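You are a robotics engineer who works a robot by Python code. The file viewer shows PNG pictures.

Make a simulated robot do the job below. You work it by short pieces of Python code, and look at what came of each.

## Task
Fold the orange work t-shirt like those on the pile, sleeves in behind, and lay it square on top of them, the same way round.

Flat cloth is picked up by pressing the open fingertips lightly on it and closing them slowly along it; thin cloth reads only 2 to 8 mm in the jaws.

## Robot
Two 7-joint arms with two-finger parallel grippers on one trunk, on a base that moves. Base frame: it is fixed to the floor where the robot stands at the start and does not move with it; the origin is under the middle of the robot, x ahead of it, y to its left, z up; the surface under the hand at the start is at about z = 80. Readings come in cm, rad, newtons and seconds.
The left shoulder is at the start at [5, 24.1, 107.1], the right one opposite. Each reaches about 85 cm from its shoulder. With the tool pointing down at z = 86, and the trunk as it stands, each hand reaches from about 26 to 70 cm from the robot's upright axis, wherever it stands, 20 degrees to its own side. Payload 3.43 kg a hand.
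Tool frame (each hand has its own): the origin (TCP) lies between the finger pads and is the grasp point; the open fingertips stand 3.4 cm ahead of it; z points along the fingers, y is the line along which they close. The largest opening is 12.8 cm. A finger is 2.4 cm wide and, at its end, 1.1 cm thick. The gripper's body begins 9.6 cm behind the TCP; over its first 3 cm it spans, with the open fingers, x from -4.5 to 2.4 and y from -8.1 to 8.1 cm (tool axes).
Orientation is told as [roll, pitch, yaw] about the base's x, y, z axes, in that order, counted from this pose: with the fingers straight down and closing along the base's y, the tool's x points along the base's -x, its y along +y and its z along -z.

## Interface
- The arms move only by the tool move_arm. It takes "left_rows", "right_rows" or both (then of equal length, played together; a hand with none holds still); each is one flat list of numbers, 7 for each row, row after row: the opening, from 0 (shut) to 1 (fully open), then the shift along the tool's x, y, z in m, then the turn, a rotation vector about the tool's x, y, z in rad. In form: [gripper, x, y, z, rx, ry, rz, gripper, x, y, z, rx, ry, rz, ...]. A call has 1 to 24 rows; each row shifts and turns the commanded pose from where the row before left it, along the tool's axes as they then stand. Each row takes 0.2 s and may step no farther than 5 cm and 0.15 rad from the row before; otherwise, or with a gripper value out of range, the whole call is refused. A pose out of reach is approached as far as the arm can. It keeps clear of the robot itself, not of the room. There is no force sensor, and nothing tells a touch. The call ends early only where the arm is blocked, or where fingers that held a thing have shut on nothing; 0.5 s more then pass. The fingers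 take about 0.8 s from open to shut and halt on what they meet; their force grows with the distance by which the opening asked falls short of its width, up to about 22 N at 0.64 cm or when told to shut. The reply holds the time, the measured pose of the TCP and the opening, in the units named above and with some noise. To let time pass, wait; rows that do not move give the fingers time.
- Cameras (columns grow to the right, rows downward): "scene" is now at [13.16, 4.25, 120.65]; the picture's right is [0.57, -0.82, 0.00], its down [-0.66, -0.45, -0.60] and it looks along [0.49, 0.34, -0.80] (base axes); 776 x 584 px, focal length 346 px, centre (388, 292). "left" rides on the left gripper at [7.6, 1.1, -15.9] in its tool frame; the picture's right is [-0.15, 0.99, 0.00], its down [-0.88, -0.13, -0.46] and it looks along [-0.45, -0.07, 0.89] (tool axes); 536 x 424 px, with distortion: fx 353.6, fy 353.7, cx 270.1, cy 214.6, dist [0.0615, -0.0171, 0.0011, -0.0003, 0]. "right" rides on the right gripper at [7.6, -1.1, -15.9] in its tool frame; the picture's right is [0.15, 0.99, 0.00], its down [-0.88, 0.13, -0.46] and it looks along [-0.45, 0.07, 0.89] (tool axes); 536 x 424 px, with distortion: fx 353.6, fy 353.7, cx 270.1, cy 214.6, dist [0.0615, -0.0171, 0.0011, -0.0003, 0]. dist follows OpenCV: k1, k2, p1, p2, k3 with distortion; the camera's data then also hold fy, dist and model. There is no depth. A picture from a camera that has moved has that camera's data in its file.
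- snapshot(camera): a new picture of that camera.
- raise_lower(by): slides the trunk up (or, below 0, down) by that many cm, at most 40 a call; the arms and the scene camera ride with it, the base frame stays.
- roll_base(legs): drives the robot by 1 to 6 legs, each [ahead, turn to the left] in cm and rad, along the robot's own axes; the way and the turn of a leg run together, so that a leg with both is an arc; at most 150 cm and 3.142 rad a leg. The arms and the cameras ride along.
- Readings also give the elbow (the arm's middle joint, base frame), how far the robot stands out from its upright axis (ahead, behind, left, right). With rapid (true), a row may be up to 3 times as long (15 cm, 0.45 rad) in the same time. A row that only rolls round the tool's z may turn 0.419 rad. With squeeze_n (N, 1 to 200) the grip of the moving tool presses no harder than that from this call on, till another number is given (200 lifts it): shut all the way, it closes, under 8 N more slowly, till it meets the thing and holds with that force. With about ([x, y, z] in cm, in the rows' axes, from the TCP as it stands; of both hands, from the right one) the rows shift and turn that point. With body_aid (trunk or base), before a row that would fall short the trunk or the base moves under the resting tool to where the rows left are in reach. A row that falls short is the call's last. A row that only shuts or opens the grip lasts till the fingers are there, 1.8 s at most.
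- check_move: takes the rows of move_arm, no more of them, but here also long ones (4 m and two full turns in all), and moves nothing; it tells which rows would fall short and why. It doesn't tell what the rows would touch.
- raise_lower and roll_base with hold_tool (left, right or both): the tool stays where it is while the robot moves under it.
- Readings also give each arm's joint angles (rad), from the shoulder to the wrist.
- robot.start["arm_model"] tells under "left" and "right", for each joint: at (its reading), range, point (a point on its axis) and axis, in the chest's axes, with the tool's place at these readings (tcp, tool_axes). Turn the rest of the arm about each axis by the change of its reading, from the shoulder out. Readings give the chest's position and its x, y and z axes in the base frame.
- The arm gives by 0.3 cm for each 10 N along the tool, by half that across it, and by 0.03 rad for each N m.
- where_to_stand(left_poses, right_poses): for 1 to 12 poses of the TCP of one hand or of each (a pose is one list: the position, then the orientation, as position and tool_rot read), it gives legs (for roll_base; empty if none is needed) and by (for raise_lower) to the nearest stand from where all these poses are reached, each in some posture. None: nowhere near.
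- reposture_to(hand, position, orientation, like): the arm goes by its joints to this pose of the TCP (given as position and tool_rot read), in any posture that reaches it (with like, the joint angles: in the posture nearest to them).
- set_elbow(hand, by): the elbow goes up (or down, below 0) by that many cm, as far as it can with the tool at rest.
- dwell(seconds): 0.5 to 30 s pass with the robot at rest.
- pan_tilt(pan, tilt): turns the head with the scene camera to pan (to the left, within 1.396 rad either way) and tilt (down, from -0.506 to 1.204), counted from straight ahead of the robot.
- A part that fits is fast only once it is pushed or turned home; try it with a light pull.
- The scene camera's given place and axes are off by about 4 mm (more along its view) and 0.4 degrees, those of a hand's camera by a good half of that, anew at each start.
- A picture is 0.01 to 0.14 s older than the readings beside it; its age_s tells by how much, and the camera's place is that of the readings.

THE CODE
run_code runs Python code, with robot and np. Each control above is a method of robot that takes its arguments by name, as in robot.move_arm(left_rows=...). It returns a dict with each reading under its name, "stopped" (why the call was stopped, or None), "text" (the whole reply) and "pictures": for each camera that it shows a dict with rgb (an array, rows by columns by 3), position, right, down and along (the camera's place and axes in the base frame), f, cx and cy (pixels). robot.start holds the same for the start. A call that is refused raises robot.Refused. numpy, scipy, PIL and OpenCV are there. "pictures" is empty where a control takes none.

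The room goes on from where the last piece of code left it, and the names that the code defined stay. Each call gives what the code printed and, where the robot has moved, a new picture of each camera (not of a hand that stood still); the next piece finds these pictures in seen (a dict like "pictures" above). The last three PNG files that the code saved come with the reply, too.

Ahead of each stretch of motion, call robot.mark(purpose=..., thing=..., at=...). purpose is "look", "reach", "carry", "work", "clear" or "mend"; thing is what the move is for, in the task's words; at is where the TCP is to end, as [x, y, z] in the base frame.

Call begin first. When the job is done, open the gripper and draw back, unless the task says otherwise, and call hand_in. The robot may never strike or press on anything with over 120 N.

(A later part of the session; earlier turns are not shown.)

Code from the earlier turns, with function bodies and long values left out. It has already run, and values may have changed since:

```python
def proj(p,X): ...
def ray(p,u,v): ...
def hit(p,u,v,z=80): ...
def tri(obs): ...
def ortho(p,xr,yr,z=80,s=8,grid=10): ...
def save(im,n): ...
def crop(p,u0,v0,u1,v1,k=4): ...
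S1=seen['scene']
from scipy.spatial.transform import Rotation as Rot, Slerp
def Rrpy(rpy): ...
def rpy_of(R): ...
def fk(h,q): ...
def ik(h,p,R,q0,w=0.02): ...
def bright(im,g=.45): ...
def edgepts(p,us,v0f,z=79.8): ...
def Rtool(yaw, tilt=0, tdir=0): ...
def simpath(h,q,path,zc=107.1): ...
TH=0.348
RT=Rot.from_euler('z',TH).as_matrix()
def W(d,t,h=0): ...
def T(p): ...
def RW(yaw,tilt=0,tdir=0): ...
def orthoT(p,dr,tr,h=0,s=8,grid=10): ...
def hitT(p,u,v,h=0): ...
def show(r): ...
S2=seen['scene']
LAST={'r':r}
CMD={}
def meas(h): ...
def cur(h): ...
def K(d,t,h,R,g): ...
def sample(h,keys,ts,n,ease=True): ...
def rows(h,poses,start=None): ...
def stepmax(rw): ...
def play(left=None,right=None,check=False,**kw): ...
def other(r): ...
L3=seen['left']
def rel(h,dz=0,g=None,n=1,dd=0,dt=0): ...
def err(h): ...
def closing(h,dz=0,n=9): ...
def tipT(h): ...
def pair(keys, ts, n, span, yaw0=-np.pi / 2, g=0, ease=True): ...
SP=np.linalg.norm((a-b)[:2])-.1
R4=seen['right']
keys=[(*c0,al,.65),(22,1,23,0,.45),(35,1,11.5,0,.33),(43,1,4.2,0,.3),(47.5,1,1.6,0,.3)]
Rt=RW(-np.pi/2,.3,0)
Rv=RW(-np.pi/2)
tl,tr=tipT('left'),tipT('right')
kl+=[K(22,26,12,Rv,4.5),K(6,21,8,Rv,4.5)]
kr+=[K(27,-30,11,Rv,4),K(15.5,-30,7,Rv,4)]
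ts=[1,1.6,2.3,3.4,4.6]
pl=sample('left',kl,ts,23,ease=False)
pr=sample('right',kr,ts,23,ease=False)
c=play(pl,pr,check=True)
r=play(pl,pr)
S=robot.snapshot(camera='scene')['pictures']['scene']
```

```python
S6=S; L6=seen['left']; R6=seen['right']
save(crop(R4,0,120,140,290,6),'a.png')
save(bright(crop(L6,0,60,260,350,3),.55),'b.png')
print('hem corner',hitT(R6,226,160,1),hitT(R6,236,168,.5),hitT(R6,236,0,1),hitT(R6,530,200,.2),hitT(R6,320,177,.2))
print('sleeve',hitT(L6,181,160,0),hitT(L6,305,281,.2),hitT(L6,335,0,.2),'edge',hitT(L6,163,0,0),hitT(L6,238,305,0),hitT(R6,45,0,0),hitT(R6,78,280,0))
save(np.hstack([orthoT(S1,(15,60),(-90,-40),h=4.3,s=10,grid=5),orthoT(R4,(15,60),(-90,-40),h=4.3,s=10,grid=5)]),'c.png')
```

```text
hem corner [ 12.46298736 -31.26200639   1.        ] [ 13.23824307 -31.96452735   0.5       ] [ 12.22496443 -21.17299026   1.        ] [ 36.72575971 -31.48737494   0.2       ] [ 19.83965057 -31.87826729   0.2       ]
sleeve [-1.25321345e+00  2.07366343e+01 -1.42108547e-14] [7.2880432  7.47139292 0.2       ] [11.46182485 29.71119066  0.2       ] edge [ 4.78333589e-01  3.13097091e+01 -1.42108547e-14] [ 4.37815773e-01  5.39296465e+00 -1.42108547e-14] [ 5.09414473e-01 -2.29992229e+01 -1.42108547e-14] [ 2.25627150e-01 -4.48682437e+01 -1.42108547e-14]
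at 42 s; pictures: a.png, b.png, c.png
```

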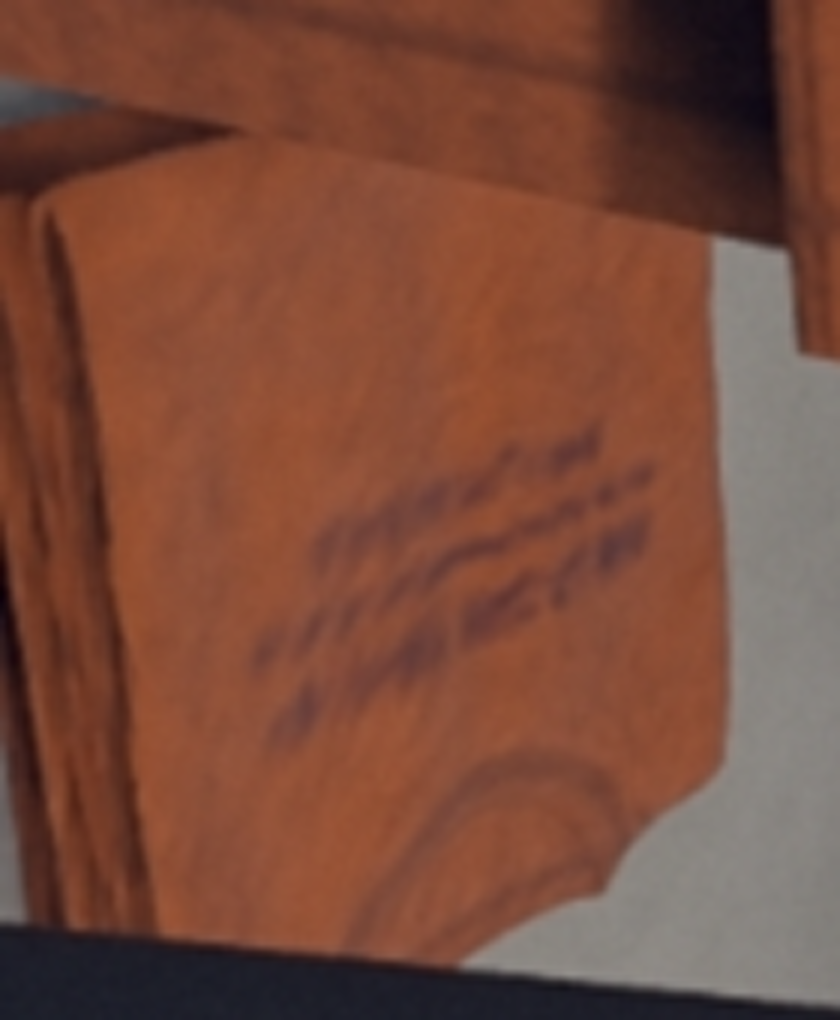

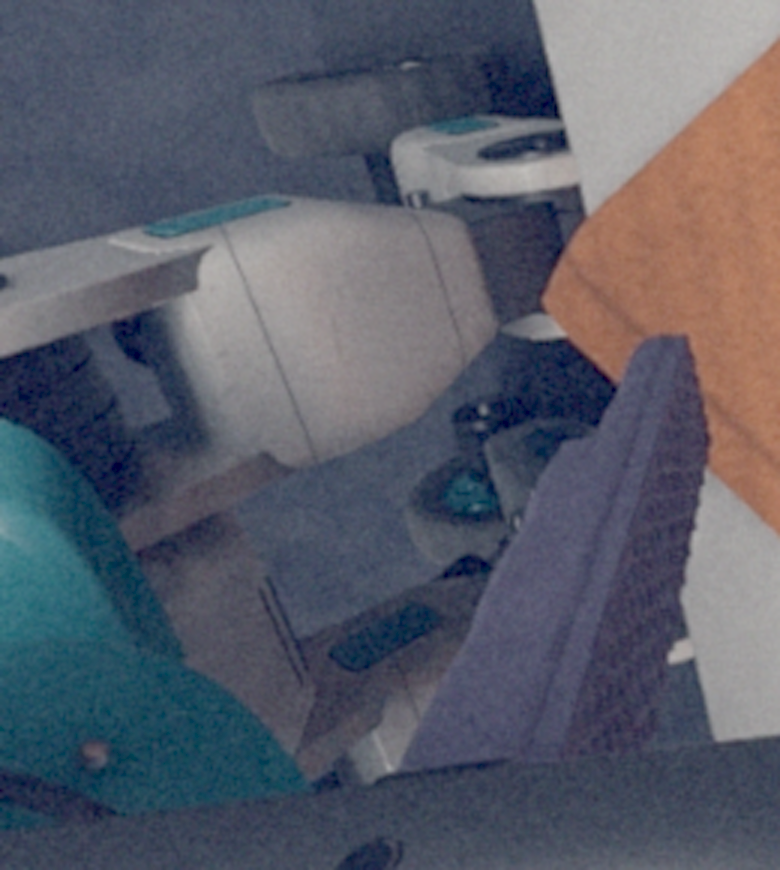

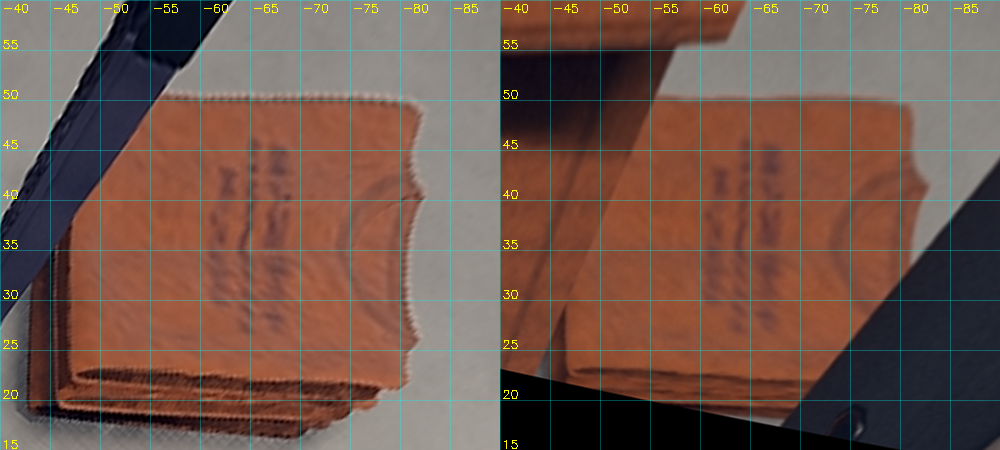

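```python
kl=[K(4.2,21,3,Rv,4.4),K(4.0,21,-.02,Rv,4.4)]
kr=[K(13.6,-30.1,3,Rv,4.2),K(13.4,-30.1,-.02,Rv,4.2)]
pl=sample('left',kl,[.5,1],7); pr=sample('right',kr,[.5,1],7)
def closing2(k,shift,n=8):
    p,R,g0=k; out=[]
    for i in range(n):
        f=(i+1)/n; out.append((p+RT@np.array([shift[0],shift[1],0])*min(1,f*g0/(g0-.4)),R,g0*(1-f)))
    return out+[out[-1]]*2
cl=closing2(pl[-1],(2.0,0)); cr=closing2(pr[-1],(1.9,0))
c=play(pl+cl,pr+cr,check=True)
if 'every row' in c['text']:
    r=play(pl,pr); show(r); print(err('left'),err('right'))
```

```text
{'left_rows': (np.float64(1.74), np.float64(0.0)), 'right_rows': (np.float64(1.47), np.float64(0.0))}
every row is in reach
t 43.6 stopped None
left tip [ 3.92 21.    0.22] gap 3.52 q [1.827, 1.026, -1.838, 2.475, -1.529, 1.436, 3.002] elb [-2. 50. 31.]
right tip [ 13.45 -30.16   0.23] gap 4.03 q [1.738, 1.218, -1.759, 2.107, -1.546, 1.511, -0.688] elb [ -7. -52.  29.]
base [-24.5   0.7] 0.0 chest z 107.07 out [45.0, 28.0, 56.0, 59.0]
0.24 0.25
at 44 s; pictures: scene, right, left
```

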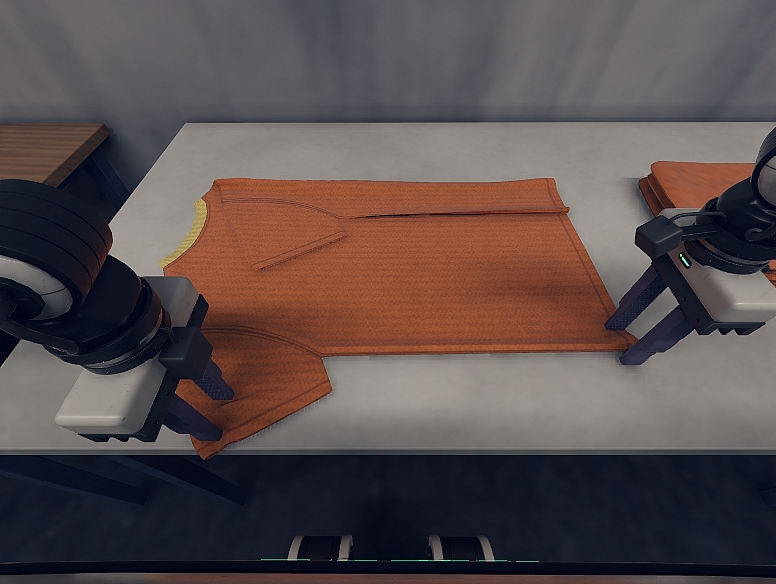

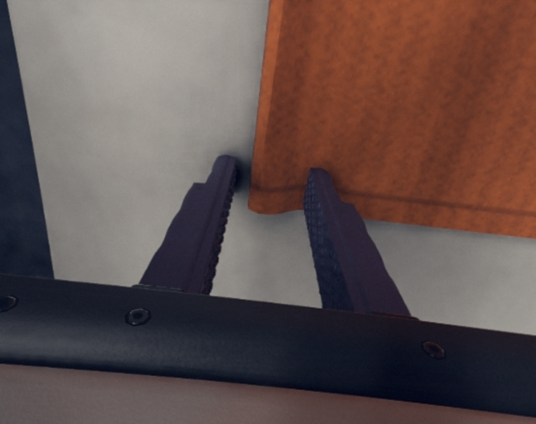

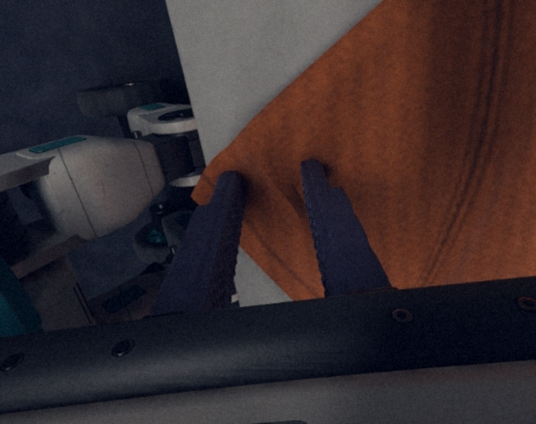

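```python
def quant(h,poses):
    g0=cur(h)[2]; out=[]
    for i,(p,R,g) in enumerate(poses):
        if abs(g-g0)>=.38 or (g==0): g0=g
        out.append((p,R,g0))
    return out
CMD['left']=(*CMD['left'][:2],3.5); CMD['right']=(*CMD['right'][:2],4.0)
cl=closing2(CMD['left'],(1.55,0),7); cr=closing2(CMD['right'],(1.8,0),7)
r=play(cl,cr); show(r); print(err('left'),err('right'))
```

```text
t 51.0 stopped None
left tip [ 5.43 20.95  0.23] gap 0.38 q [1.819, 1.012, -1.833, 2.421, -1.522, 1.436, 2.962] elb [-2. 50. 31.]
right tip [ 15.25 -30.11   0.24] gap 0.34 q [1.728, 1.169, -1.751, 2.028, -1.534, 1.511, -0.717] elb [ -6. -51.  29.]
base [-24.5   0.7] 0.0 chest z 107.06 out [46.0, 28.0, 56.0, 58.0]
0.25 0.26
at 51 s; pictures: scene, right, left
```

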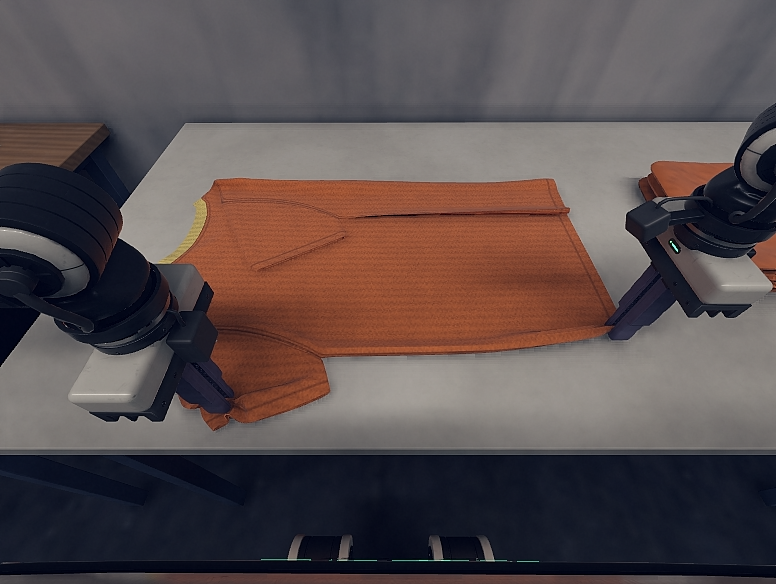

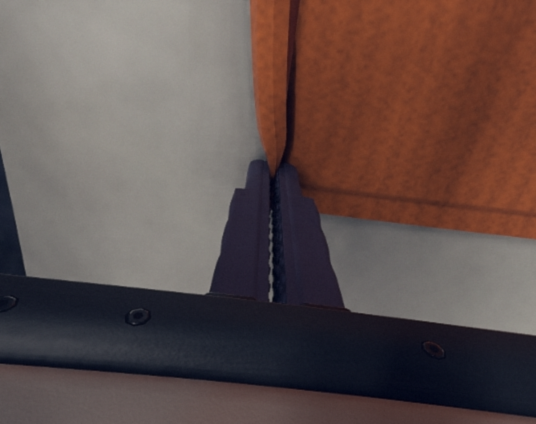

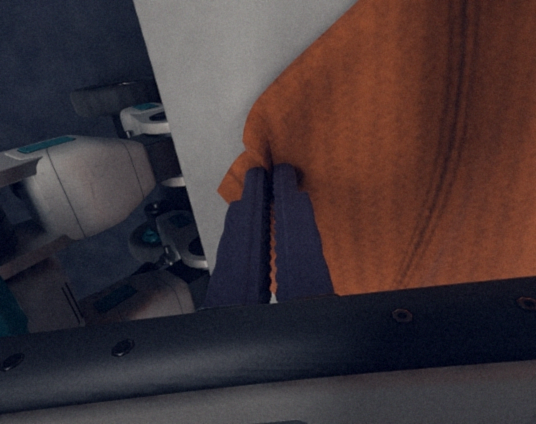

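```python
def arc(h,d0,t0,d1,t1,hap,hend,tilt1,n,yaw=-np.pi/2,tdir=0,tilt0=0):
    out=[]; u=np.arange(1,n+1)/n; u=.45*u+.55*(.5-.5*np.cos(np.pi*u))
    for f in u:
        a=np.pi*f; x=.35*f+.65*(1-np.cos(a))/2
        out.append(K(d0+(d1-d0)*x,t0+(t1-t0)*x,(hap-hend/2)*np.sin(a)+hend*f,RW(yaw,tilt0+(tilt1-tilt0)*f,tdir),0))
    return out
pl=arc('left',5.55,21,37.6,21,13.8,1.8,-.03,20); pr=arc('right',15.2,-30.1,28.2,-30.1,5.6,1.4,-.35,20)
robot.mark(purpose="work", thing="orange t-shirt: fold the second side and sleeve behind", at=pl[-1][0].round(1).tolist())
c=play(pl,pr,check=True)
if 'every row' in c['text']:
    r=play(pl,pr); show(r)
    S=robot.snapshot(camera='scene')['pictures']['scene']; save(orthoT(S,(5,62),(-50,50),h=.8,s=10),'a.png')
```

```text
{'left_rows': (np.float64(2.9), np.float64(0.002)), 'right_rows': (np.float64(1.25), np.float64(0.023))}
every row is in reach
t 55.5 stopped None
left tip [37.44 21.    1.75] gap 0.37 q [1.67, 0.312, -1.763, 0.777, -1.377, 1.553, 2.023] elb [10. 32. 30.]
right tip [ 28.2  -30.09   1.44] gap 0.34 q [1.642, 0.51, -1.763, 0.819, -1.311, 1.831, -1.264] elb [  8. -37.  29.]
base [-24.5   0.7] 0.0 chest z 107.04 out [69.0, 28.0, 38.0, 44.0]
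at 55 s; pictures: scene, right, left, a.png
```

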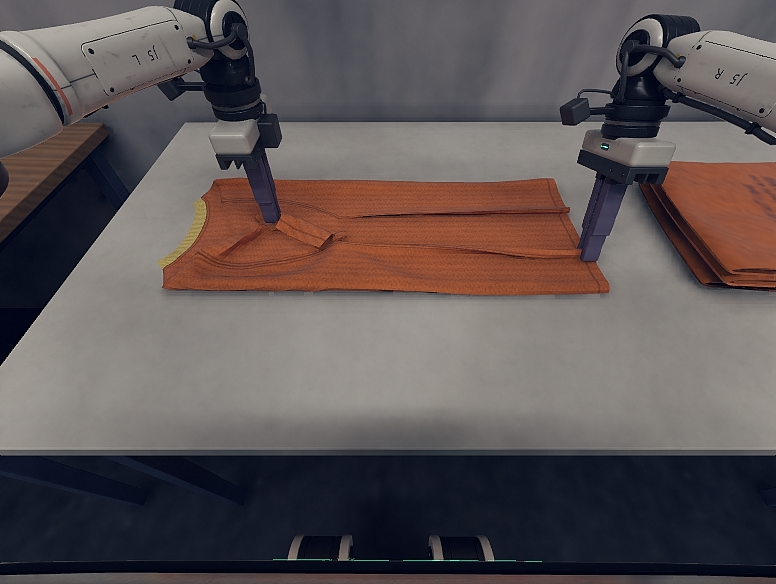

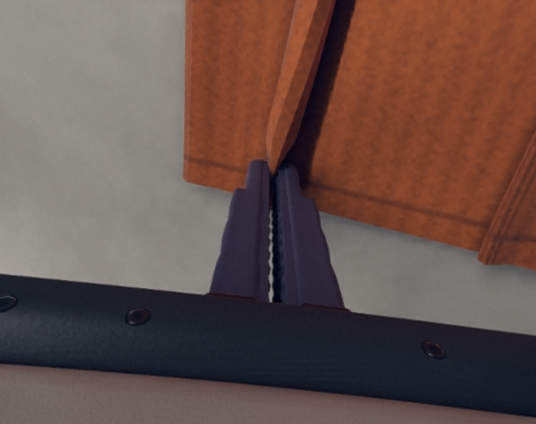

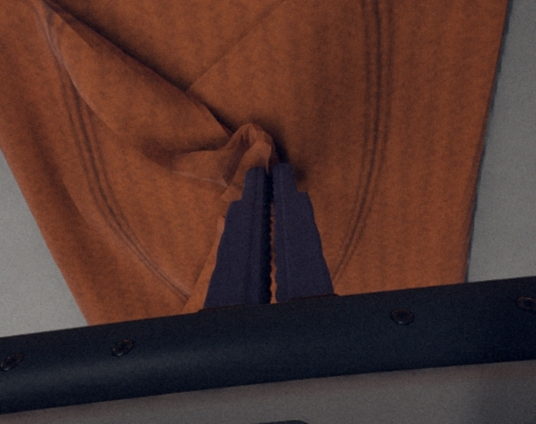

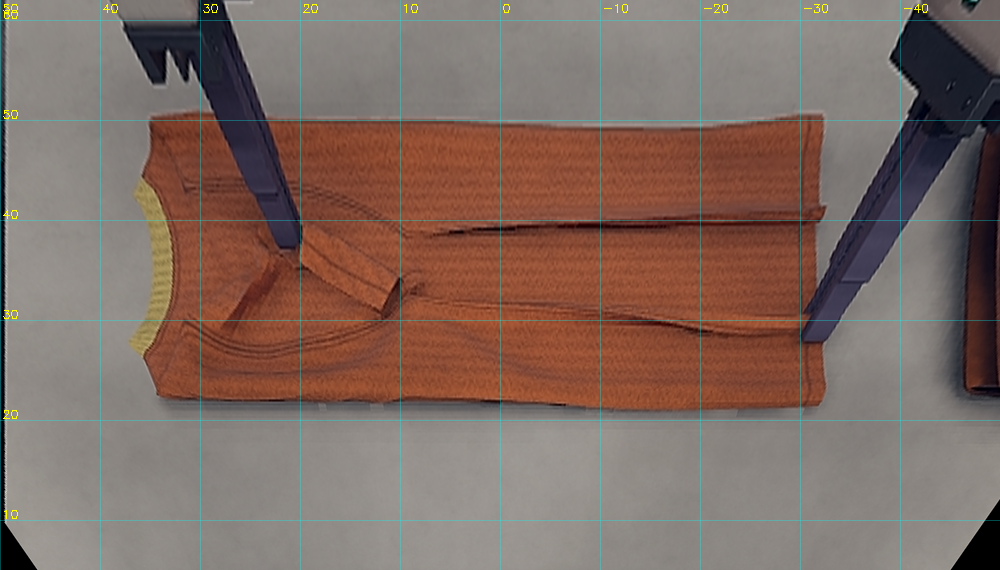

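```python
Rl=RW(-np.pi/2,.05,0); Rr=RW(-np.pi/2,-.25,0)
pl=[K(37.7,21,1.8,RW(-np.pi/2,-.02,0),0),K(37.8,21,1.8,RW(-np.pi/2,0,0),0),K(37.9,21,1.8,RW(-np.pi/2,0.02,0),0)]
pr=[K(28.7,-30.1,1.5,RW(-np.pi/2,-.33,0),0),K(29.3,-30.1,1.5,RW(-np.pi/2,-.3,0),0),K(29.6,-30.1,1.4,RW(-np.pi/2,-.27,0),0)]
for f,g in((.25,1.3),(.5,2.4),(.75,3.4),(1,4.4)):
    pl.append(K(37.9+1.9*f,21,1.8+.3*f,Rl,g)); pr.append(K(29.6+1.5*f,-30.1,1.4+.6*f,Rr,g))
for hh in(2.6,3.8,5.5):
    pl.append(K(40,21,hh,Rl,4.4)); pr.append(K(31.2,-30.1,hh,Rr,4.4))
robot.mark(purpose="clear", thing="orange t-shirt, second fold", at=pl[-1][0].round(1).tolist())
c=play(pl,pr,check=True)
if 'every row' in c['text']:
    r=play(pl,pr); show(r)
    S=robot.snapshot(camera='scene')['pictures']['scene']; save(orthoT(S,(5,62),(-50,50),h=.8,s=10),'a.png'); save(crop(S,150,160,400,310,4),'b.png')
```

```text
{'left_rows': (np.float64(1.7), np.float64(0.03)), 'right_rows': (np.float64(1.7), np.float64(0.03))}
every row is in reach
t 58.1 stopped None
left tip [39.93 21.01  5.47] gap 4.37 q [1.724, 0.284, -1.745, 0.714, -1.396, 1.552, 1.991] elb [10. 31. 31.]
right tip [ 31.28 -30.13   5.57] gap 4.45 q [1.712, 0.473, -1.742, 0.744, -1.342, 1.834, -1.306] elb [  9. -36.  31.]
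base [-24.5   0.8] 0.0 chest z 107.03 out [70.0, 28.0, 37.0, 42.0]
at 58 s; pictures: scene, right, left, a.png, b.png
```

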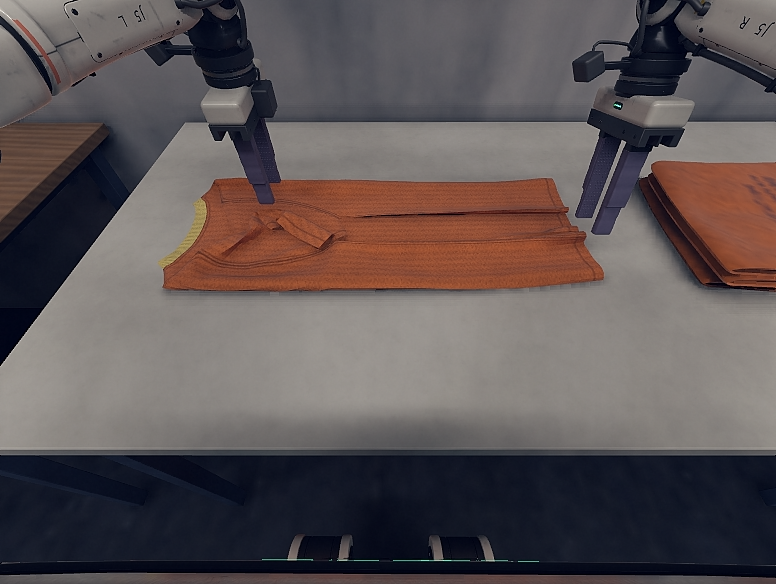

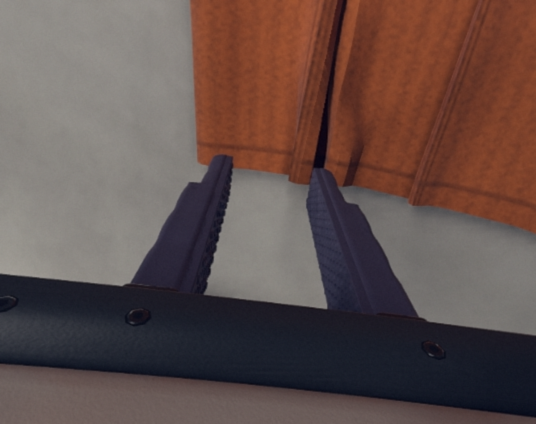

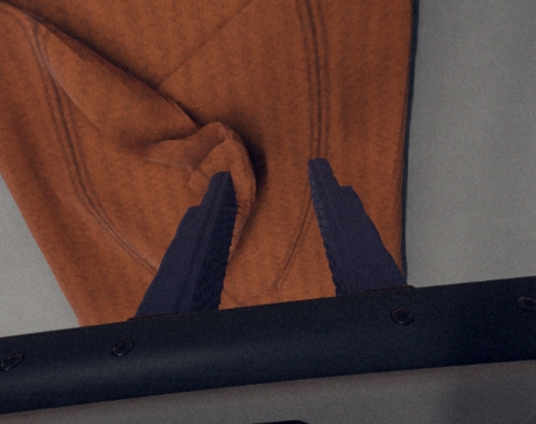

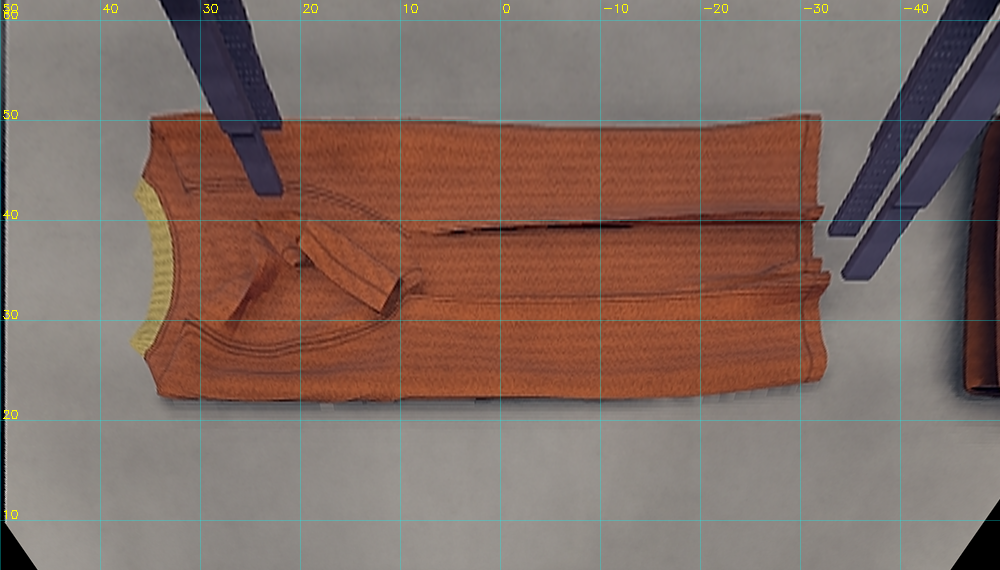

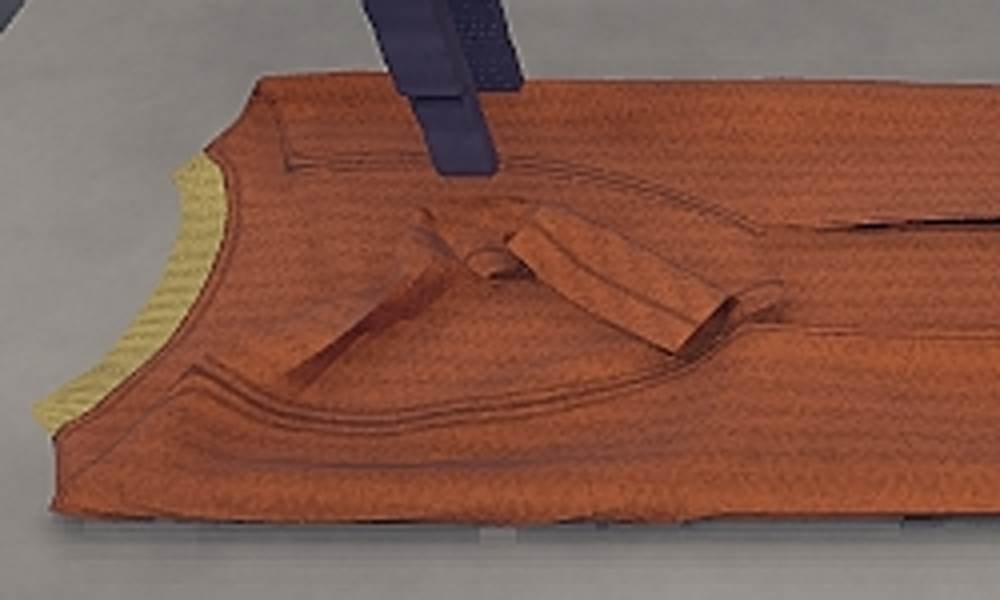

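```python
S7=S; L7=seen['left']; R7=seen['right']
save(bright(crop(L7,0,0,330,300,3),.7),'a.png')
save(bright(crop(S7,210,195,350,265,8),.7),'b.png')
save(np.vstack([bright(orthoT(p,(25,47),(4,34),h=1.5,s=22,grid=5),.7) for p in(S7,L7)]),'c.png')
```

```text
at 58 s; pictures: a.png, b.png, c.png
```

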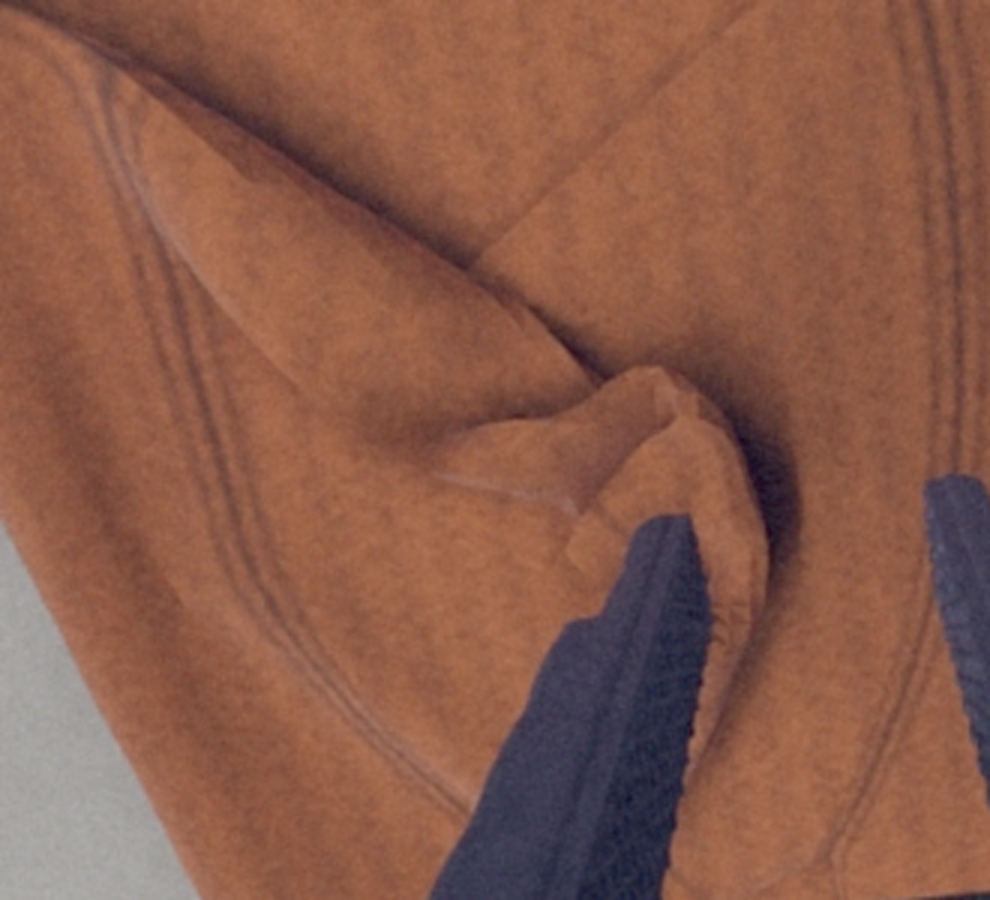

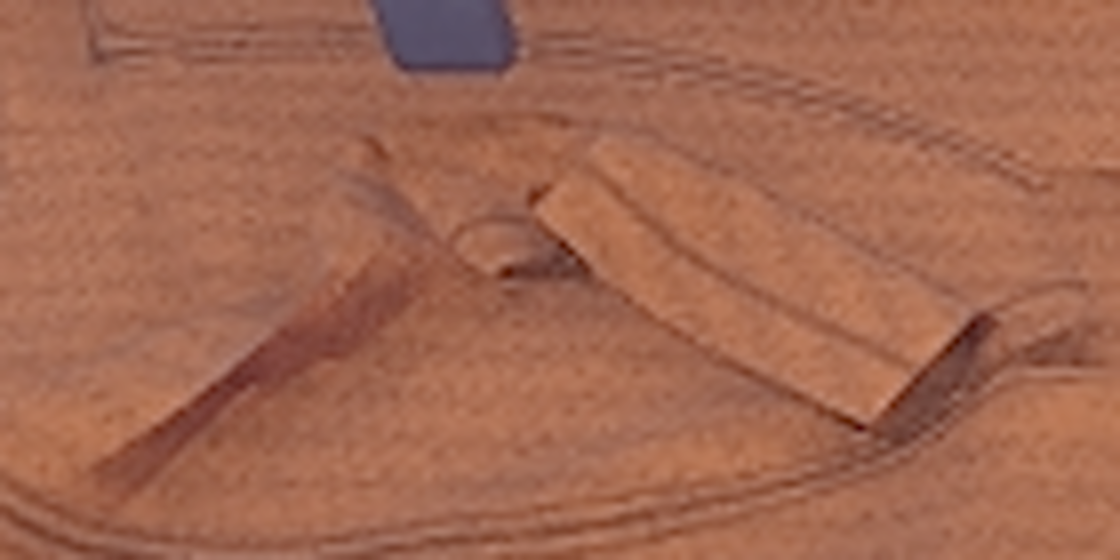

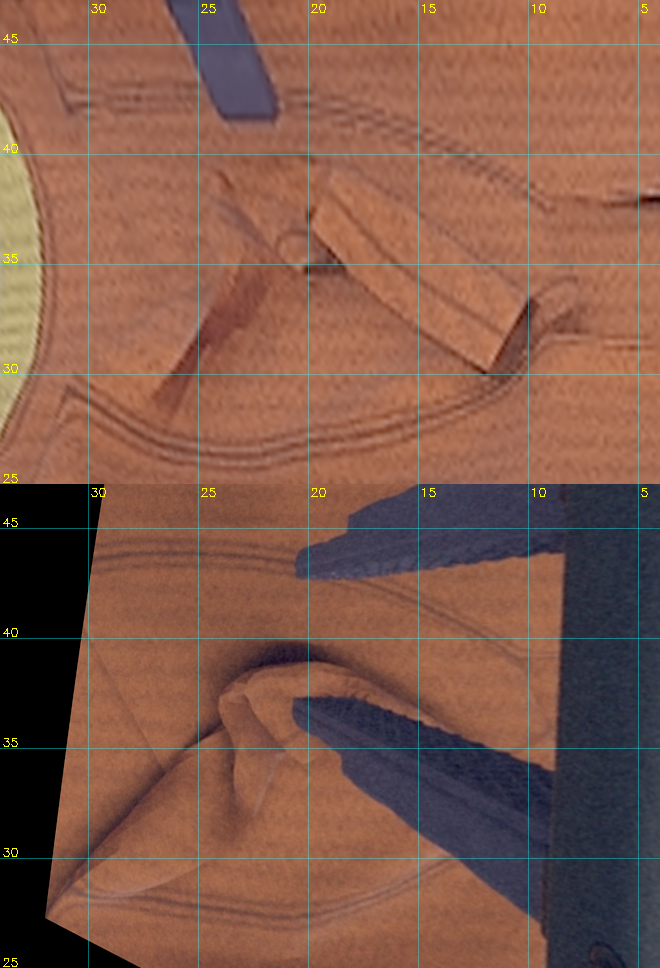

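```python
Rs=RW(-np.pi/2,.045,0)
pl=sample('left',[K(34,20,4.6,Rs,1.5),K(31.3,19.5,2.6,Rs,0),K(31.2,19.5,.5,Rs,0)],[1,1.7,2.6],8,ease=False)
gs=[3.4,2.4,1.4,0,0,0,0,0]; pl=[(p,R,g) for (p,R,_),g in zip(pl,gs)]
robot.mark(purpose="mend", thing="orange t-shirt: smooth the turned-back sleeve tip", at=K(37.6,19.5,.8,Rs,0)[0].round(1).tolist())
r=play(pl); show(r); print(err('left'))
```

```text
t 60.1 stopped None
left tip [31.13 19.5   0.64] gap 0.0 q [1.731, 0.557, -1.808, 1.368, -1.435, 1.415, 2.363] elb [ 8. 39. 31.]
right tip [ 31.27 -30.13   5.56] gap 4.45 q [1.714, 0.473, -1.742, 0.744, -1.342, 1.834, -1.306] elb [  9. -36.  31.]
base [-24.5   0.7] 0.0 chest z 107.0 out [68.0, 28.0, 46.0, 42.0]
0.14
at 60 s; pictures: scene, left
```

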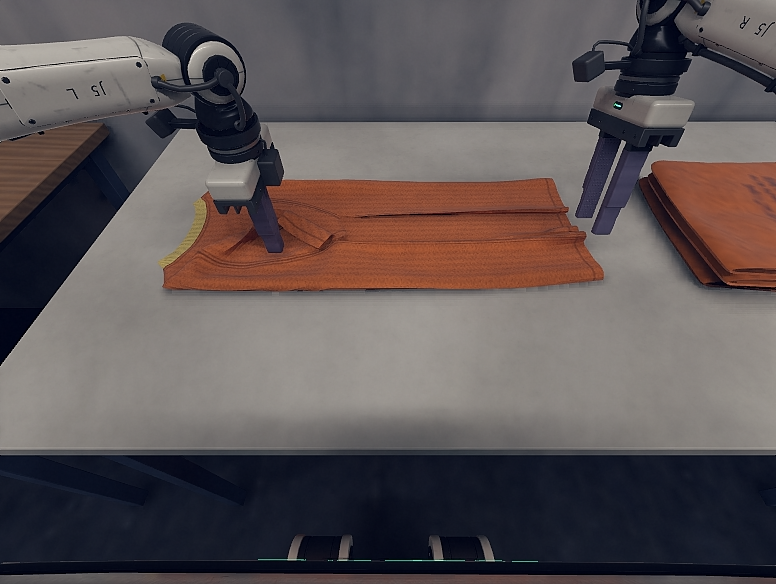

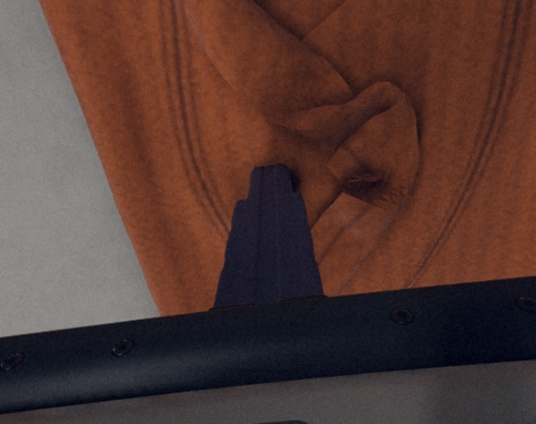

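```python
p,R,_=cur('left'); ydir=R[:,1]*np.sign(R[:,1]@RT[:,0]); print(RT.T@ydir)
n=12; G=[12.6*(i+1)/n for i in range(n)]+[12.6]; Sft=[0]+G[:-1]
pl=[(p+ydir*sft/2,R,g) for sft,g in zip(Sft,G)]
r=play(pl); show(r); print(err('left'))
S=robot.snapshot(camera='scene')['pictures']['scene']; save(crop(S,150,160,400,310,4),'b.png')
```

```text
[9.98987671e-01 2.01570382e-16 4.49848140e-02]
t 63.9 stopped None
left tip [37.35 19.48  0.87] gap 12.56 q [1.681, 0.365, -1.782, 0.944, -1.405, 1.459, 2.135] elb [10. 34. 30.]
right tip [ 31.26 -30.14   5.55] gap 4.45 q [1.714, 0.473, -1.742, 0.744, -1.342, 1.836, -1.306] elb [  9. -36.  31.]
base [-24.6   0.2] 0.002 chest z 106.99 out [70.0, 28.0, 40.0, 42.0]
0.09
at 64 s; pictures: scene, left, b.png
```

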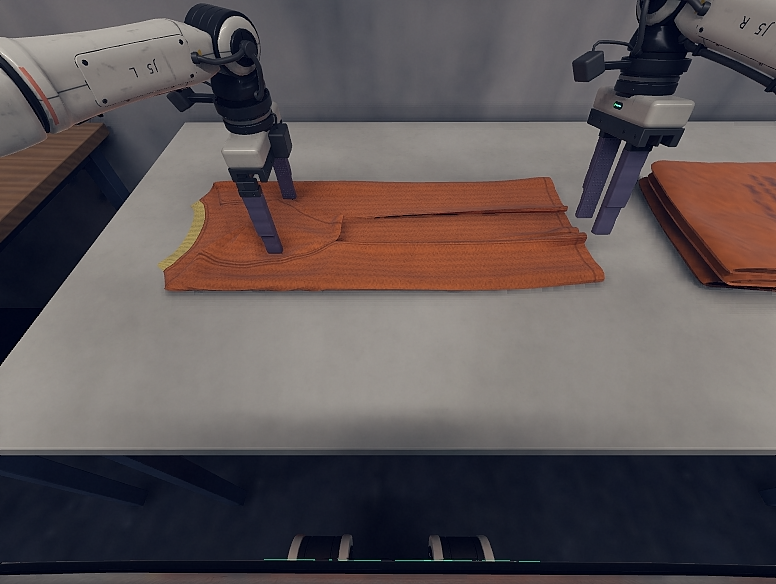

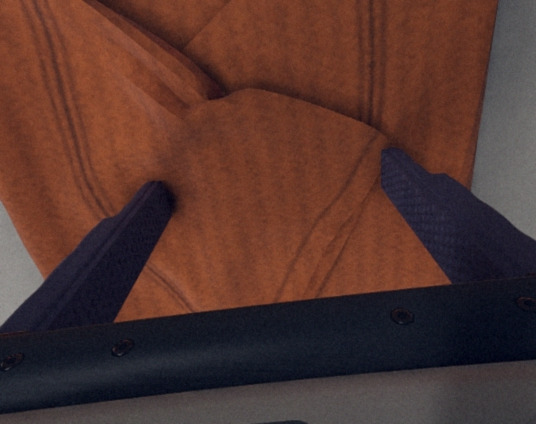

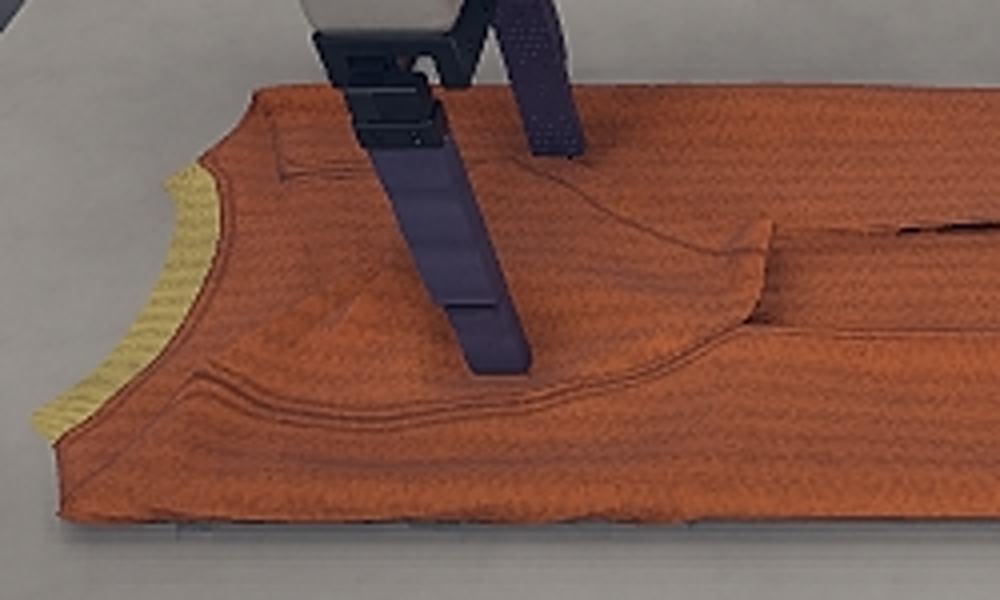

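```python
def camrel(p,bx,by,ba):
    Rz=Rot.from_euler('z',-ba).as_matrix(); q=dict(p)
    q['position']=Rz@(p['position']-W(bx,by,-80))
    for k in('right','down','along'): q[k]=Rz@p[k]
    return q
A3=camrel(L3,-36.9,.7,TH+.012); A6=camrel(L6,-24.5,.7,TH)
print('knee teal',tri([(A3,70,147),(A6,154,101.5)]),'seam on thigh',tri([(A3,24,186),(A6,138,130)]),'wheel hub',tri([(A3,63,116),(A6,137,81.5)]))
for uv in[(0,147),(0,178),(50,136),(96,127),(68,143),(0,200),(40,232),(62,280),(102,322)]:
    print(uv,[hit(A6,*uv,z).round(1).tolist() for z in(60,70,78,86)])
print('legs',[T(tri([(S2,163,457),(S6,143,500)])[0]).round(0),T(tri([(S2,253,460),(S6,247,503)])[0]).round(0)],'right leg foot',hitT(S1,540,305,-80).round(0))
```

```text
knee teal (array([ 4.4916808 , 17.73797419, 24.97831912]), [0.16, 0.16]) seam on thigh (array([ 8.18209587, 17.0432863 , 48.79712303]), [0.24, 0.24]) wheel hub (array([-3.74397635, 21.48478629,  9.17799189]), [0.26, 0.26])
(0, 147) [[-5.7, 19.3, 60.0], [2.2, 21.1, 70.0], [8.5, 22.6, 78.0], [14.8, 24.1, 86.0]]
(0, 178) [[-7.8, 15.2, 60.0], [0.5, 17.9, 70.0], [7.2, 20.1, 78.0], [13.8, 22.2, 86.0]]
(50, 136) [[1.3, 19.8, 60.0], [7.7, 21.5, 70.0], [12.8, 22.9, 78.0], [17.9, 24.3, 86.0]]
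(96, 127) [[7.5, 20.1, 60.0], [12.6, 21.8, 70.0], [16.7, 23.1, 78.0], [20.7, 24.5, 86.0]]
(68, 143) [[3.1, 18.6, 60.0], [9.1, 20.6, 70.0], [13.9, 22.2, 78.0], [18.7, 23.8, 86.0]]
(0, 200) [[-9.4, 12.0, 60.0], [-0.8, 15.4, 70.0], [6.2, 18.1, 78.0], [13.1, 20.8, 86.0]]
(40, 232) [[-6.3, 6.2, 60.0], [1.7, 10.8, 70.0], [8.1, 14.5, 78.0], [14.5, 18.2, 86.0]]
(62, 280) [[-6.8, -2.7, 60.0], [1.3, 3.8, 70.0], [7.8, 9.0, 78.0], [14.3, 14.2, 86.0]]
(102, 322) [[-3.7, -12.4, 60.0], [3.7, -3.8, 70.0], [9.7, 3.0, 78.0], [15.7, 9.9, 86.0]]
legs [array([  6.,  78., -87.]), array([  5.,  45., -85.])] right leg foot [   5. -114.  -80.]
at 64 s; pictures: none, as the robot has not moved
```

```python
def segd(a,b,c,d):
    u=np.linspace(0,1,12)[:,None]; A=a+(b-a)*u; B=c+(d-c)*u
    return np.linalg.norm(A[:,None]-B[None],axis=2).min()
def boxd(a,b):
    u=np.linspace(0,1,14)[:,None]; A=a+(b-a)*u
    q=np.maximum(np.maximum([-10,-15,-22]-A,A-[15,15,18]),0); return np.linalg.norm(q,axis=1).min()
def armgeo(sg,tip,z,base):
    Rz=Rot.from_euler('z',-base[2]).as_matrix(); tp=Rz@(np.array(tip)-[base[0],base[1],27]); zz=Rz@z
    w=tp-27*zz; sh=np.array([5,24.1*sg,0]); v=w-sh; L=np.linalg.norm(v)
    if L>60: return None
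    e=v/L; side=np.cross([0,0,1],e)*sg; side/=np.linalg.norm(side); up=np.cross(e,side)*sg
    x=(L*L+31.07**2-30.06**2)/2/L; rr=np.sqrt(31.07**2-x*x)
    return sh,sh+e*x+rr*(side*.95+up*.3),w,tp,L
def evalp(base,t,h,dn=25.5,df=46,lat=0):
    for tl in np.arange(0,1.21,.05):
        z=np.array([np.sin(tl),0,-np.cos(tl)]); z=Rot.from_euler('x',lat).as_matrix()@z
        A=armgeo(1,(df,t,h),z,base);B=armgeo(-1,(dn,t,h),z,base)
        if A is None or B is None: continue
        cl=min(segd(A[1],A[2],B[1],B[2]),segd(A[1],A[2],B[2],B[3]),segd(A[0],A[1],B[1],B[2]),segd(A[0],A[1],B[2],B[3]))-10
        cb=min(boxd(A[1],A[2]),boxd(B[1],B[2]),boxd(B[0]*.6+B[1]*.4,B[1]))-5
        if cl>2 and cb>1: return round(float(tl),2)
    return None
for a in(24.5,22):
  print('a',a,'rows: heading; cols: y',list(range(-40,31,10)))
  for ph in(0,-.2,-.4,-.6,-.8,-1.0):
    print(ph,[evalp((-a,0,ph),y,0) for y in range(-40,31,10)],' h34',[evalp((-a,0,ph),y,34) for y in range(-40,31,10)])
```

```text
a 24.5 rows: heading; cols: y [-40, -30, -20, -10, 0, 10, 20, 30]
0 [None, None, None, 0.7, 0.45, 0.4, None, None]  h34 [None, None, None, None, None, None, None, None]
-0.2 [None, None, 0.85, 0.4, 0.25, None, None, None]  h34 [None, None, None, None, None, None, None, None]
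-0.4 [None, None, 0.5, 0.2, None, None, None, None]  h34 [None, None, None, 0.6, 0.85, None, None, None]
-0.6 [None, 0.65, 0.25, 0.45, None, None, None, None]  h34 [None, None, 0.65, 0.7, None, None, None, None]
-0.8 [None, 0.35, 0.5, None, None, None, None, None]  h34 [None, 0.75, 0.7, None, None, None, None, None]
-1.0 [0.6, 0.65, None, None, None, None, None, None]  h34 [None, 0.85, None, None, None, None, None, None]
a 22 rows: heading; cols: y [-40, -30, -20, -10, 0, 10, 20, 30]
0 [None, None, None, 0.55, 0.35, 0.3, None, None]  h34 [None, None, None, None, None, None, None, None]
-0.2 [None, None, 0.7, 0.3, 0.15, None, None, None]  h34 [None, None, None, 0.75, 0.6, None, None, None]
-0.4 [None, None, 0.4, 0.1, 0.55, None, None, None]  h34 [None, None, 0.8, 0.5, 0.75, None, None, None]
-0.6 [None, 0.55, 0.15, 0.35, None, None, None, None]  h34 [None, None, 0.55, 0.6, None, None, None, None]
-0.8 [None, 0.25, 0.4, None, None, None, None, None]  h34 [None, 0.7, 0.6, 0.9, None, None, None, None]
-1.0 [0.5, 0.55, 0.85, None, None, None, None, None]  h34 [None, 0.75, 0.9, None, None, None, None, None]
at 64 s; pictures: none, as the robot has not moved
```

```python
def RH(yaw,tilt=0,lat=0): return RT@Rot.from_euler('x',lat).as_matrix()@Rtool(yaw,tilt,0)
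def baseT():
    x,y,a=LAST['r']['robot x, y, heading']; return np.r_[T([x,y,80])[:2],a-TH]
def emu(k,bv):
    b=baseT(); Rz=Rot.from_euler('z',b[2]-bv[2]).as_matrix()
    return (W(b[0],b[1],-80)+Rz@(k[0]-W(bv[0],bv[1],-80)),Rz@k[1],k[2])
YL=-np.pi; YR=0.
def KL(d,t,h,tilt,lat=0,g=4.5,dy=0): return K(d,t,h,RH(YL+dy,tilt,lat),g)
def KR(d,t,h,tilt,lat=0,g=4.5,dy=0): return K(d,t,h,RH(YR+dy,tilt,lat),g)
def chk(L,Rr):
    c=robot.check_move(left_rows=rows('left',L),right_rows=rows('right',Rr)); return c['text'].split('\nat ')[0][:700]
up=[(cur('left')[0]+[0,0,8],cur('left')[1],8)],[(cur('right')[0]+[0,0,4],cur('right')[1],4.5)]
for bv in[(-22,-.8,-.65),(-22,-.8,-.8),(-24.5,.2,-.75)]:
  for tl in(.3,.45):
    L=[KL(46,-30,10,tl),KL(46,-30,0,tl),KL(46,-31,16,tl+.1,-.15),KL(46,-30,32,tl+.25,-.25),KL(46,-14,19,tl+.1,-.2),KL(46,2,2,tl,-.2)]
    Rr=[KR(25.5,-30,10,tl),KR(25.5,-30,0,tl),KR(25.5,-31,16,tl+.1,.1),KR(25.5,-30,32,tl+.25,.2),KR(25.5,-14,19,tl+.1,.3),KR(25.5,2,2,tl,.35)]
    print(bv,tl,chk(up[0]+[emu(k,bv) for k in L],up[1]+[emu(k,bv) for k in Rr]))
```

```text
(-22, -0.8, -0.65) 0.3 left hand would fall short: row 2, 3 (row 2: the arm is stretched; short by 1.9 cm and 0.175 rad; another posture of the arm reaches the last pose; with body_aid the robot looks for a place from which the rows are in reach)
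right hand would fall short: row 7 (row 7: the arm would meet the robot's body; short by 2.8 cm and 0.017 rad; no clear posture reaches the last pose from here; it does with the tool turned by [0.157, 0.192, 0.07] rad about the base axes; with body_aid the robot looks for a place from which the rows are in reach)
(-22, -0.8, -0.65) 0.45 every row is in reach
(-22, -0.8, -0.8) 0.3 right hand would fall short: row 7 (row 7: the arm would meet the robot's body; short by 13.8 cm and 0.07 rad; no clear posture reaches the last pose from here; it does with the tool turned by [0.489, 0.157, -0.017] rad about the base axes; with body_aid the robot looks for a place from which the rows are in reach)
(-22, -0.8, -0.8) 0.45 right hand would fall short: row 7 (row 7: the arm would meet the robot's body; short by 8.4 cm and 0.035 rad; no clear posture reaches the last pose from here; it does with the tool turned by [0.262, 0.401, 0.209] rad about the base axes; with body_aid the robot looks for a place from which the rows are in reach)
(-24.5, 0.2, -0.75) 0.3 left hand would fall short: row 2, 3 (row 2: joint 4 at its end (1 is at the shoulder); short by 2.2 cm and 0.157 rad; another posture of the arm reaches the last pose; with body_aid the robot looks for a place from which the rows are in reach)
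right hand would fall short: row 7 (row 7: the arm would meet the robot's body; short by 12.9 cm and 0.07 rad; no clear posture reaches the last pose from here; it does with the tool turned by [0.506, 0.14, -0.017] rad about the base axes; with body_aid the robot looks for a place from which the rows are in reach)
(-24.5, 0.2, -0.75) 0.45 right hand would fall short: row 7 (row 7: the arm would meet the robot's body; short by 6.9 cm and 0.035 rad; no clear posture reaches the last pose from here; it does with the tool turned by [0.262, 0.052, 0.017] rad about the base axes; with body_aid the robot looks for a place from which the rows are in reach)
at 64 s; pictures: scene
```

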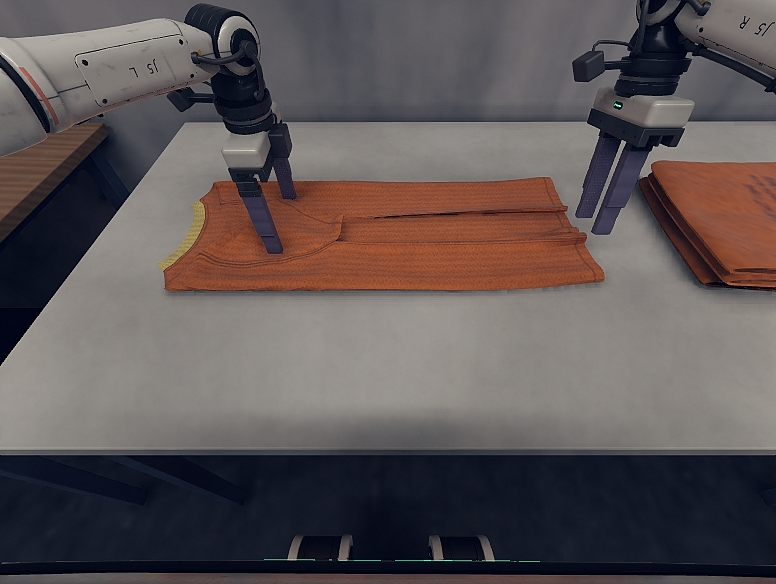

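```python
def armgeo2(sg,tip,z,base,up): return armgeo(sg,(tip[0],tip[1],tip[2]-up),z,base)
def zdir(tl,lat): return Rot.from_euler('x',lat).as_matrix()@np.array([np.sin(tl),0,-np.cos(tl)])
def feas(base,t,h,tl,ll,lr,up,dn=25.5,df=46):
    A=armgeo2(1,(df,t,h),zdir(tl,ll),base,up);B=armgeo2(-1,(dn,t,h),zdir(tl,lr),base,up)
    if A is None or B is None: return False
    cl=min(segd(A[1],A[2],B[1],B[2]),segd(A[1],A[2],B[2],B[3]),segd(A[0],A[1],B[1],B[2]),segd(A[0],A[1],B[2],B[3]))-10
    cb=min(boxd(A[1],A[2]),boxd(B[1],B[2]),boxd(B[0]*.6+B[1]*.4,B[1]))-5
    return cl>2 and cb>0.5
def mint(base,t,h,ll,lr,up):
    for tl in np.arange(0,1.01,.05):
        if feas(base,t,h,tl,ll,lr,up): return '%.2f'%tl
    return ' -- '
ys=list(range(-45,16,7))
for up in(0,10):
  print('up',up,'y',ys)
  for name,h,ll,lr in(('pinch',0,0,0),('h33 lean',33,-.45,.0),('h33 lean2',33,-.35,.35),('h22 lean2',22,-.35,.35)):
    print(' ',name)
    for ph in(-.25,-.45,-.65,-.85):
        print('   ',ph,' '.join(mint((-22,0,ph),y,h,ll,lr,up) for y in ys))
```

```text
up 0 y [-45, -38, -31, -24, -17, -10, -3, 4, 11]
  pinch
    -0.25  --   --   --  0.85 0.50 0.25 0.15 0.20  -- 
    -0.45  --   --   --  0.50 0.25 0.05 0.30  --   -- 
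    -0.65  --   --  0.50 0.20 0.15 0.40  --   --   -- 
    -0.85  --  0.55 0.25 0.35 0.50  --   --   --   -- 
  h33 lean
    -0.25  --   --   --  0.70 0.50 0.35 0.30 0.60  -- 
    -0.45  --   --  0.70 0.45 0.30 0.30 0.60  --   -- 
    -0.65  --  0.80 0.45 0.35 0.45 0.60  --   --   -- 
    -0.85 0.90 0.55 0.50 0.55 0.70 0.95  --   --   -- 
  h33 lean2
    -0.25  --   --   --  0.80 0.55 0.40 0.35 0.25 0.50
    -0.45  --   --  0.85 0.55 0.35 0.25 0.25 0.50  -- 
    -0.65  --  0.95 0.55 0.35 0.30 0.35 0.55  --   -- 
    -0.85  --  0.65 0.55 0.50 0.55 0.65  --   --   -- 
  h22 lean2
    -0.25  --   --  1.00 0.55 0.35 0.25 0.15 0.10 0.20
    -0.45  --   --  0.60 0.35 0.15 0.05 0.05 0.30  -- 
    -0.65  --  0.60 0.30 0.15 0.10 0.20 0.40  --   -- 
    -0.85 0.70 0.45 0.35 0.35 0.40 0.50  --   --   -- 
up 10 y [-45, -38, -31, -24, -17, -10, -3, 4, 11]
  pinch
    -0.25  --   --   --   --  0.55 0.30 0.15 0.30  -- 
    -0.45  --   --   --  0.60 0.25 0.10 0.40  --   -- 
    -0.65  --   --  0.65 0.25 0.20 0.50  --   --   -- 
    -0.85  --  0.80 0.30 0.40 0.65  --   --   --   -- 
  h33 lean
    -0.25  --   --  0.85 0.50 0.30 0.20 0.10 0.40  -- 
    -0.45  --   --  0.50 0.25 0.10 0.15 0.40  --   -- 
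    -0.65  --  0.50 0.25 0.15 0.30 0.45 0.95  --   -- 
    -0.85 0.55 0.40 0.40 0.45 0.55 0.85  --   --   -- 
  h33 lean2
    -0.25  --   --  1.00 0.60 0.40 0.25 0.15 0.10 0.20
    -0.45  --   --  0.60 0.35 0.15 0.05 0.05 0.30  -- 
    -0.65  --  0.65 0.30 0.15 0.15 0.20 0.40  --   -- 
    -0.85 0.70 0.50 0.40 0.35 0.40 0.55  --   --   -- 
  h22 lean2
    -0.25  --   --  0.85 0.45 0.25 0.10 0.05 0.00 0.05
    -0.45  --   --  0.45 0.20 0.05 0.00 0.00 0.20  -- 
    -0.65  --  0.45 0.20 0.05 0.05 0.10 0.30  --   -- 
    -0.85 0.55 0.40 0.25 0.25 0.30 0.45  --   --   --
at 64 s; pictures: none, as the robot has not moved
```

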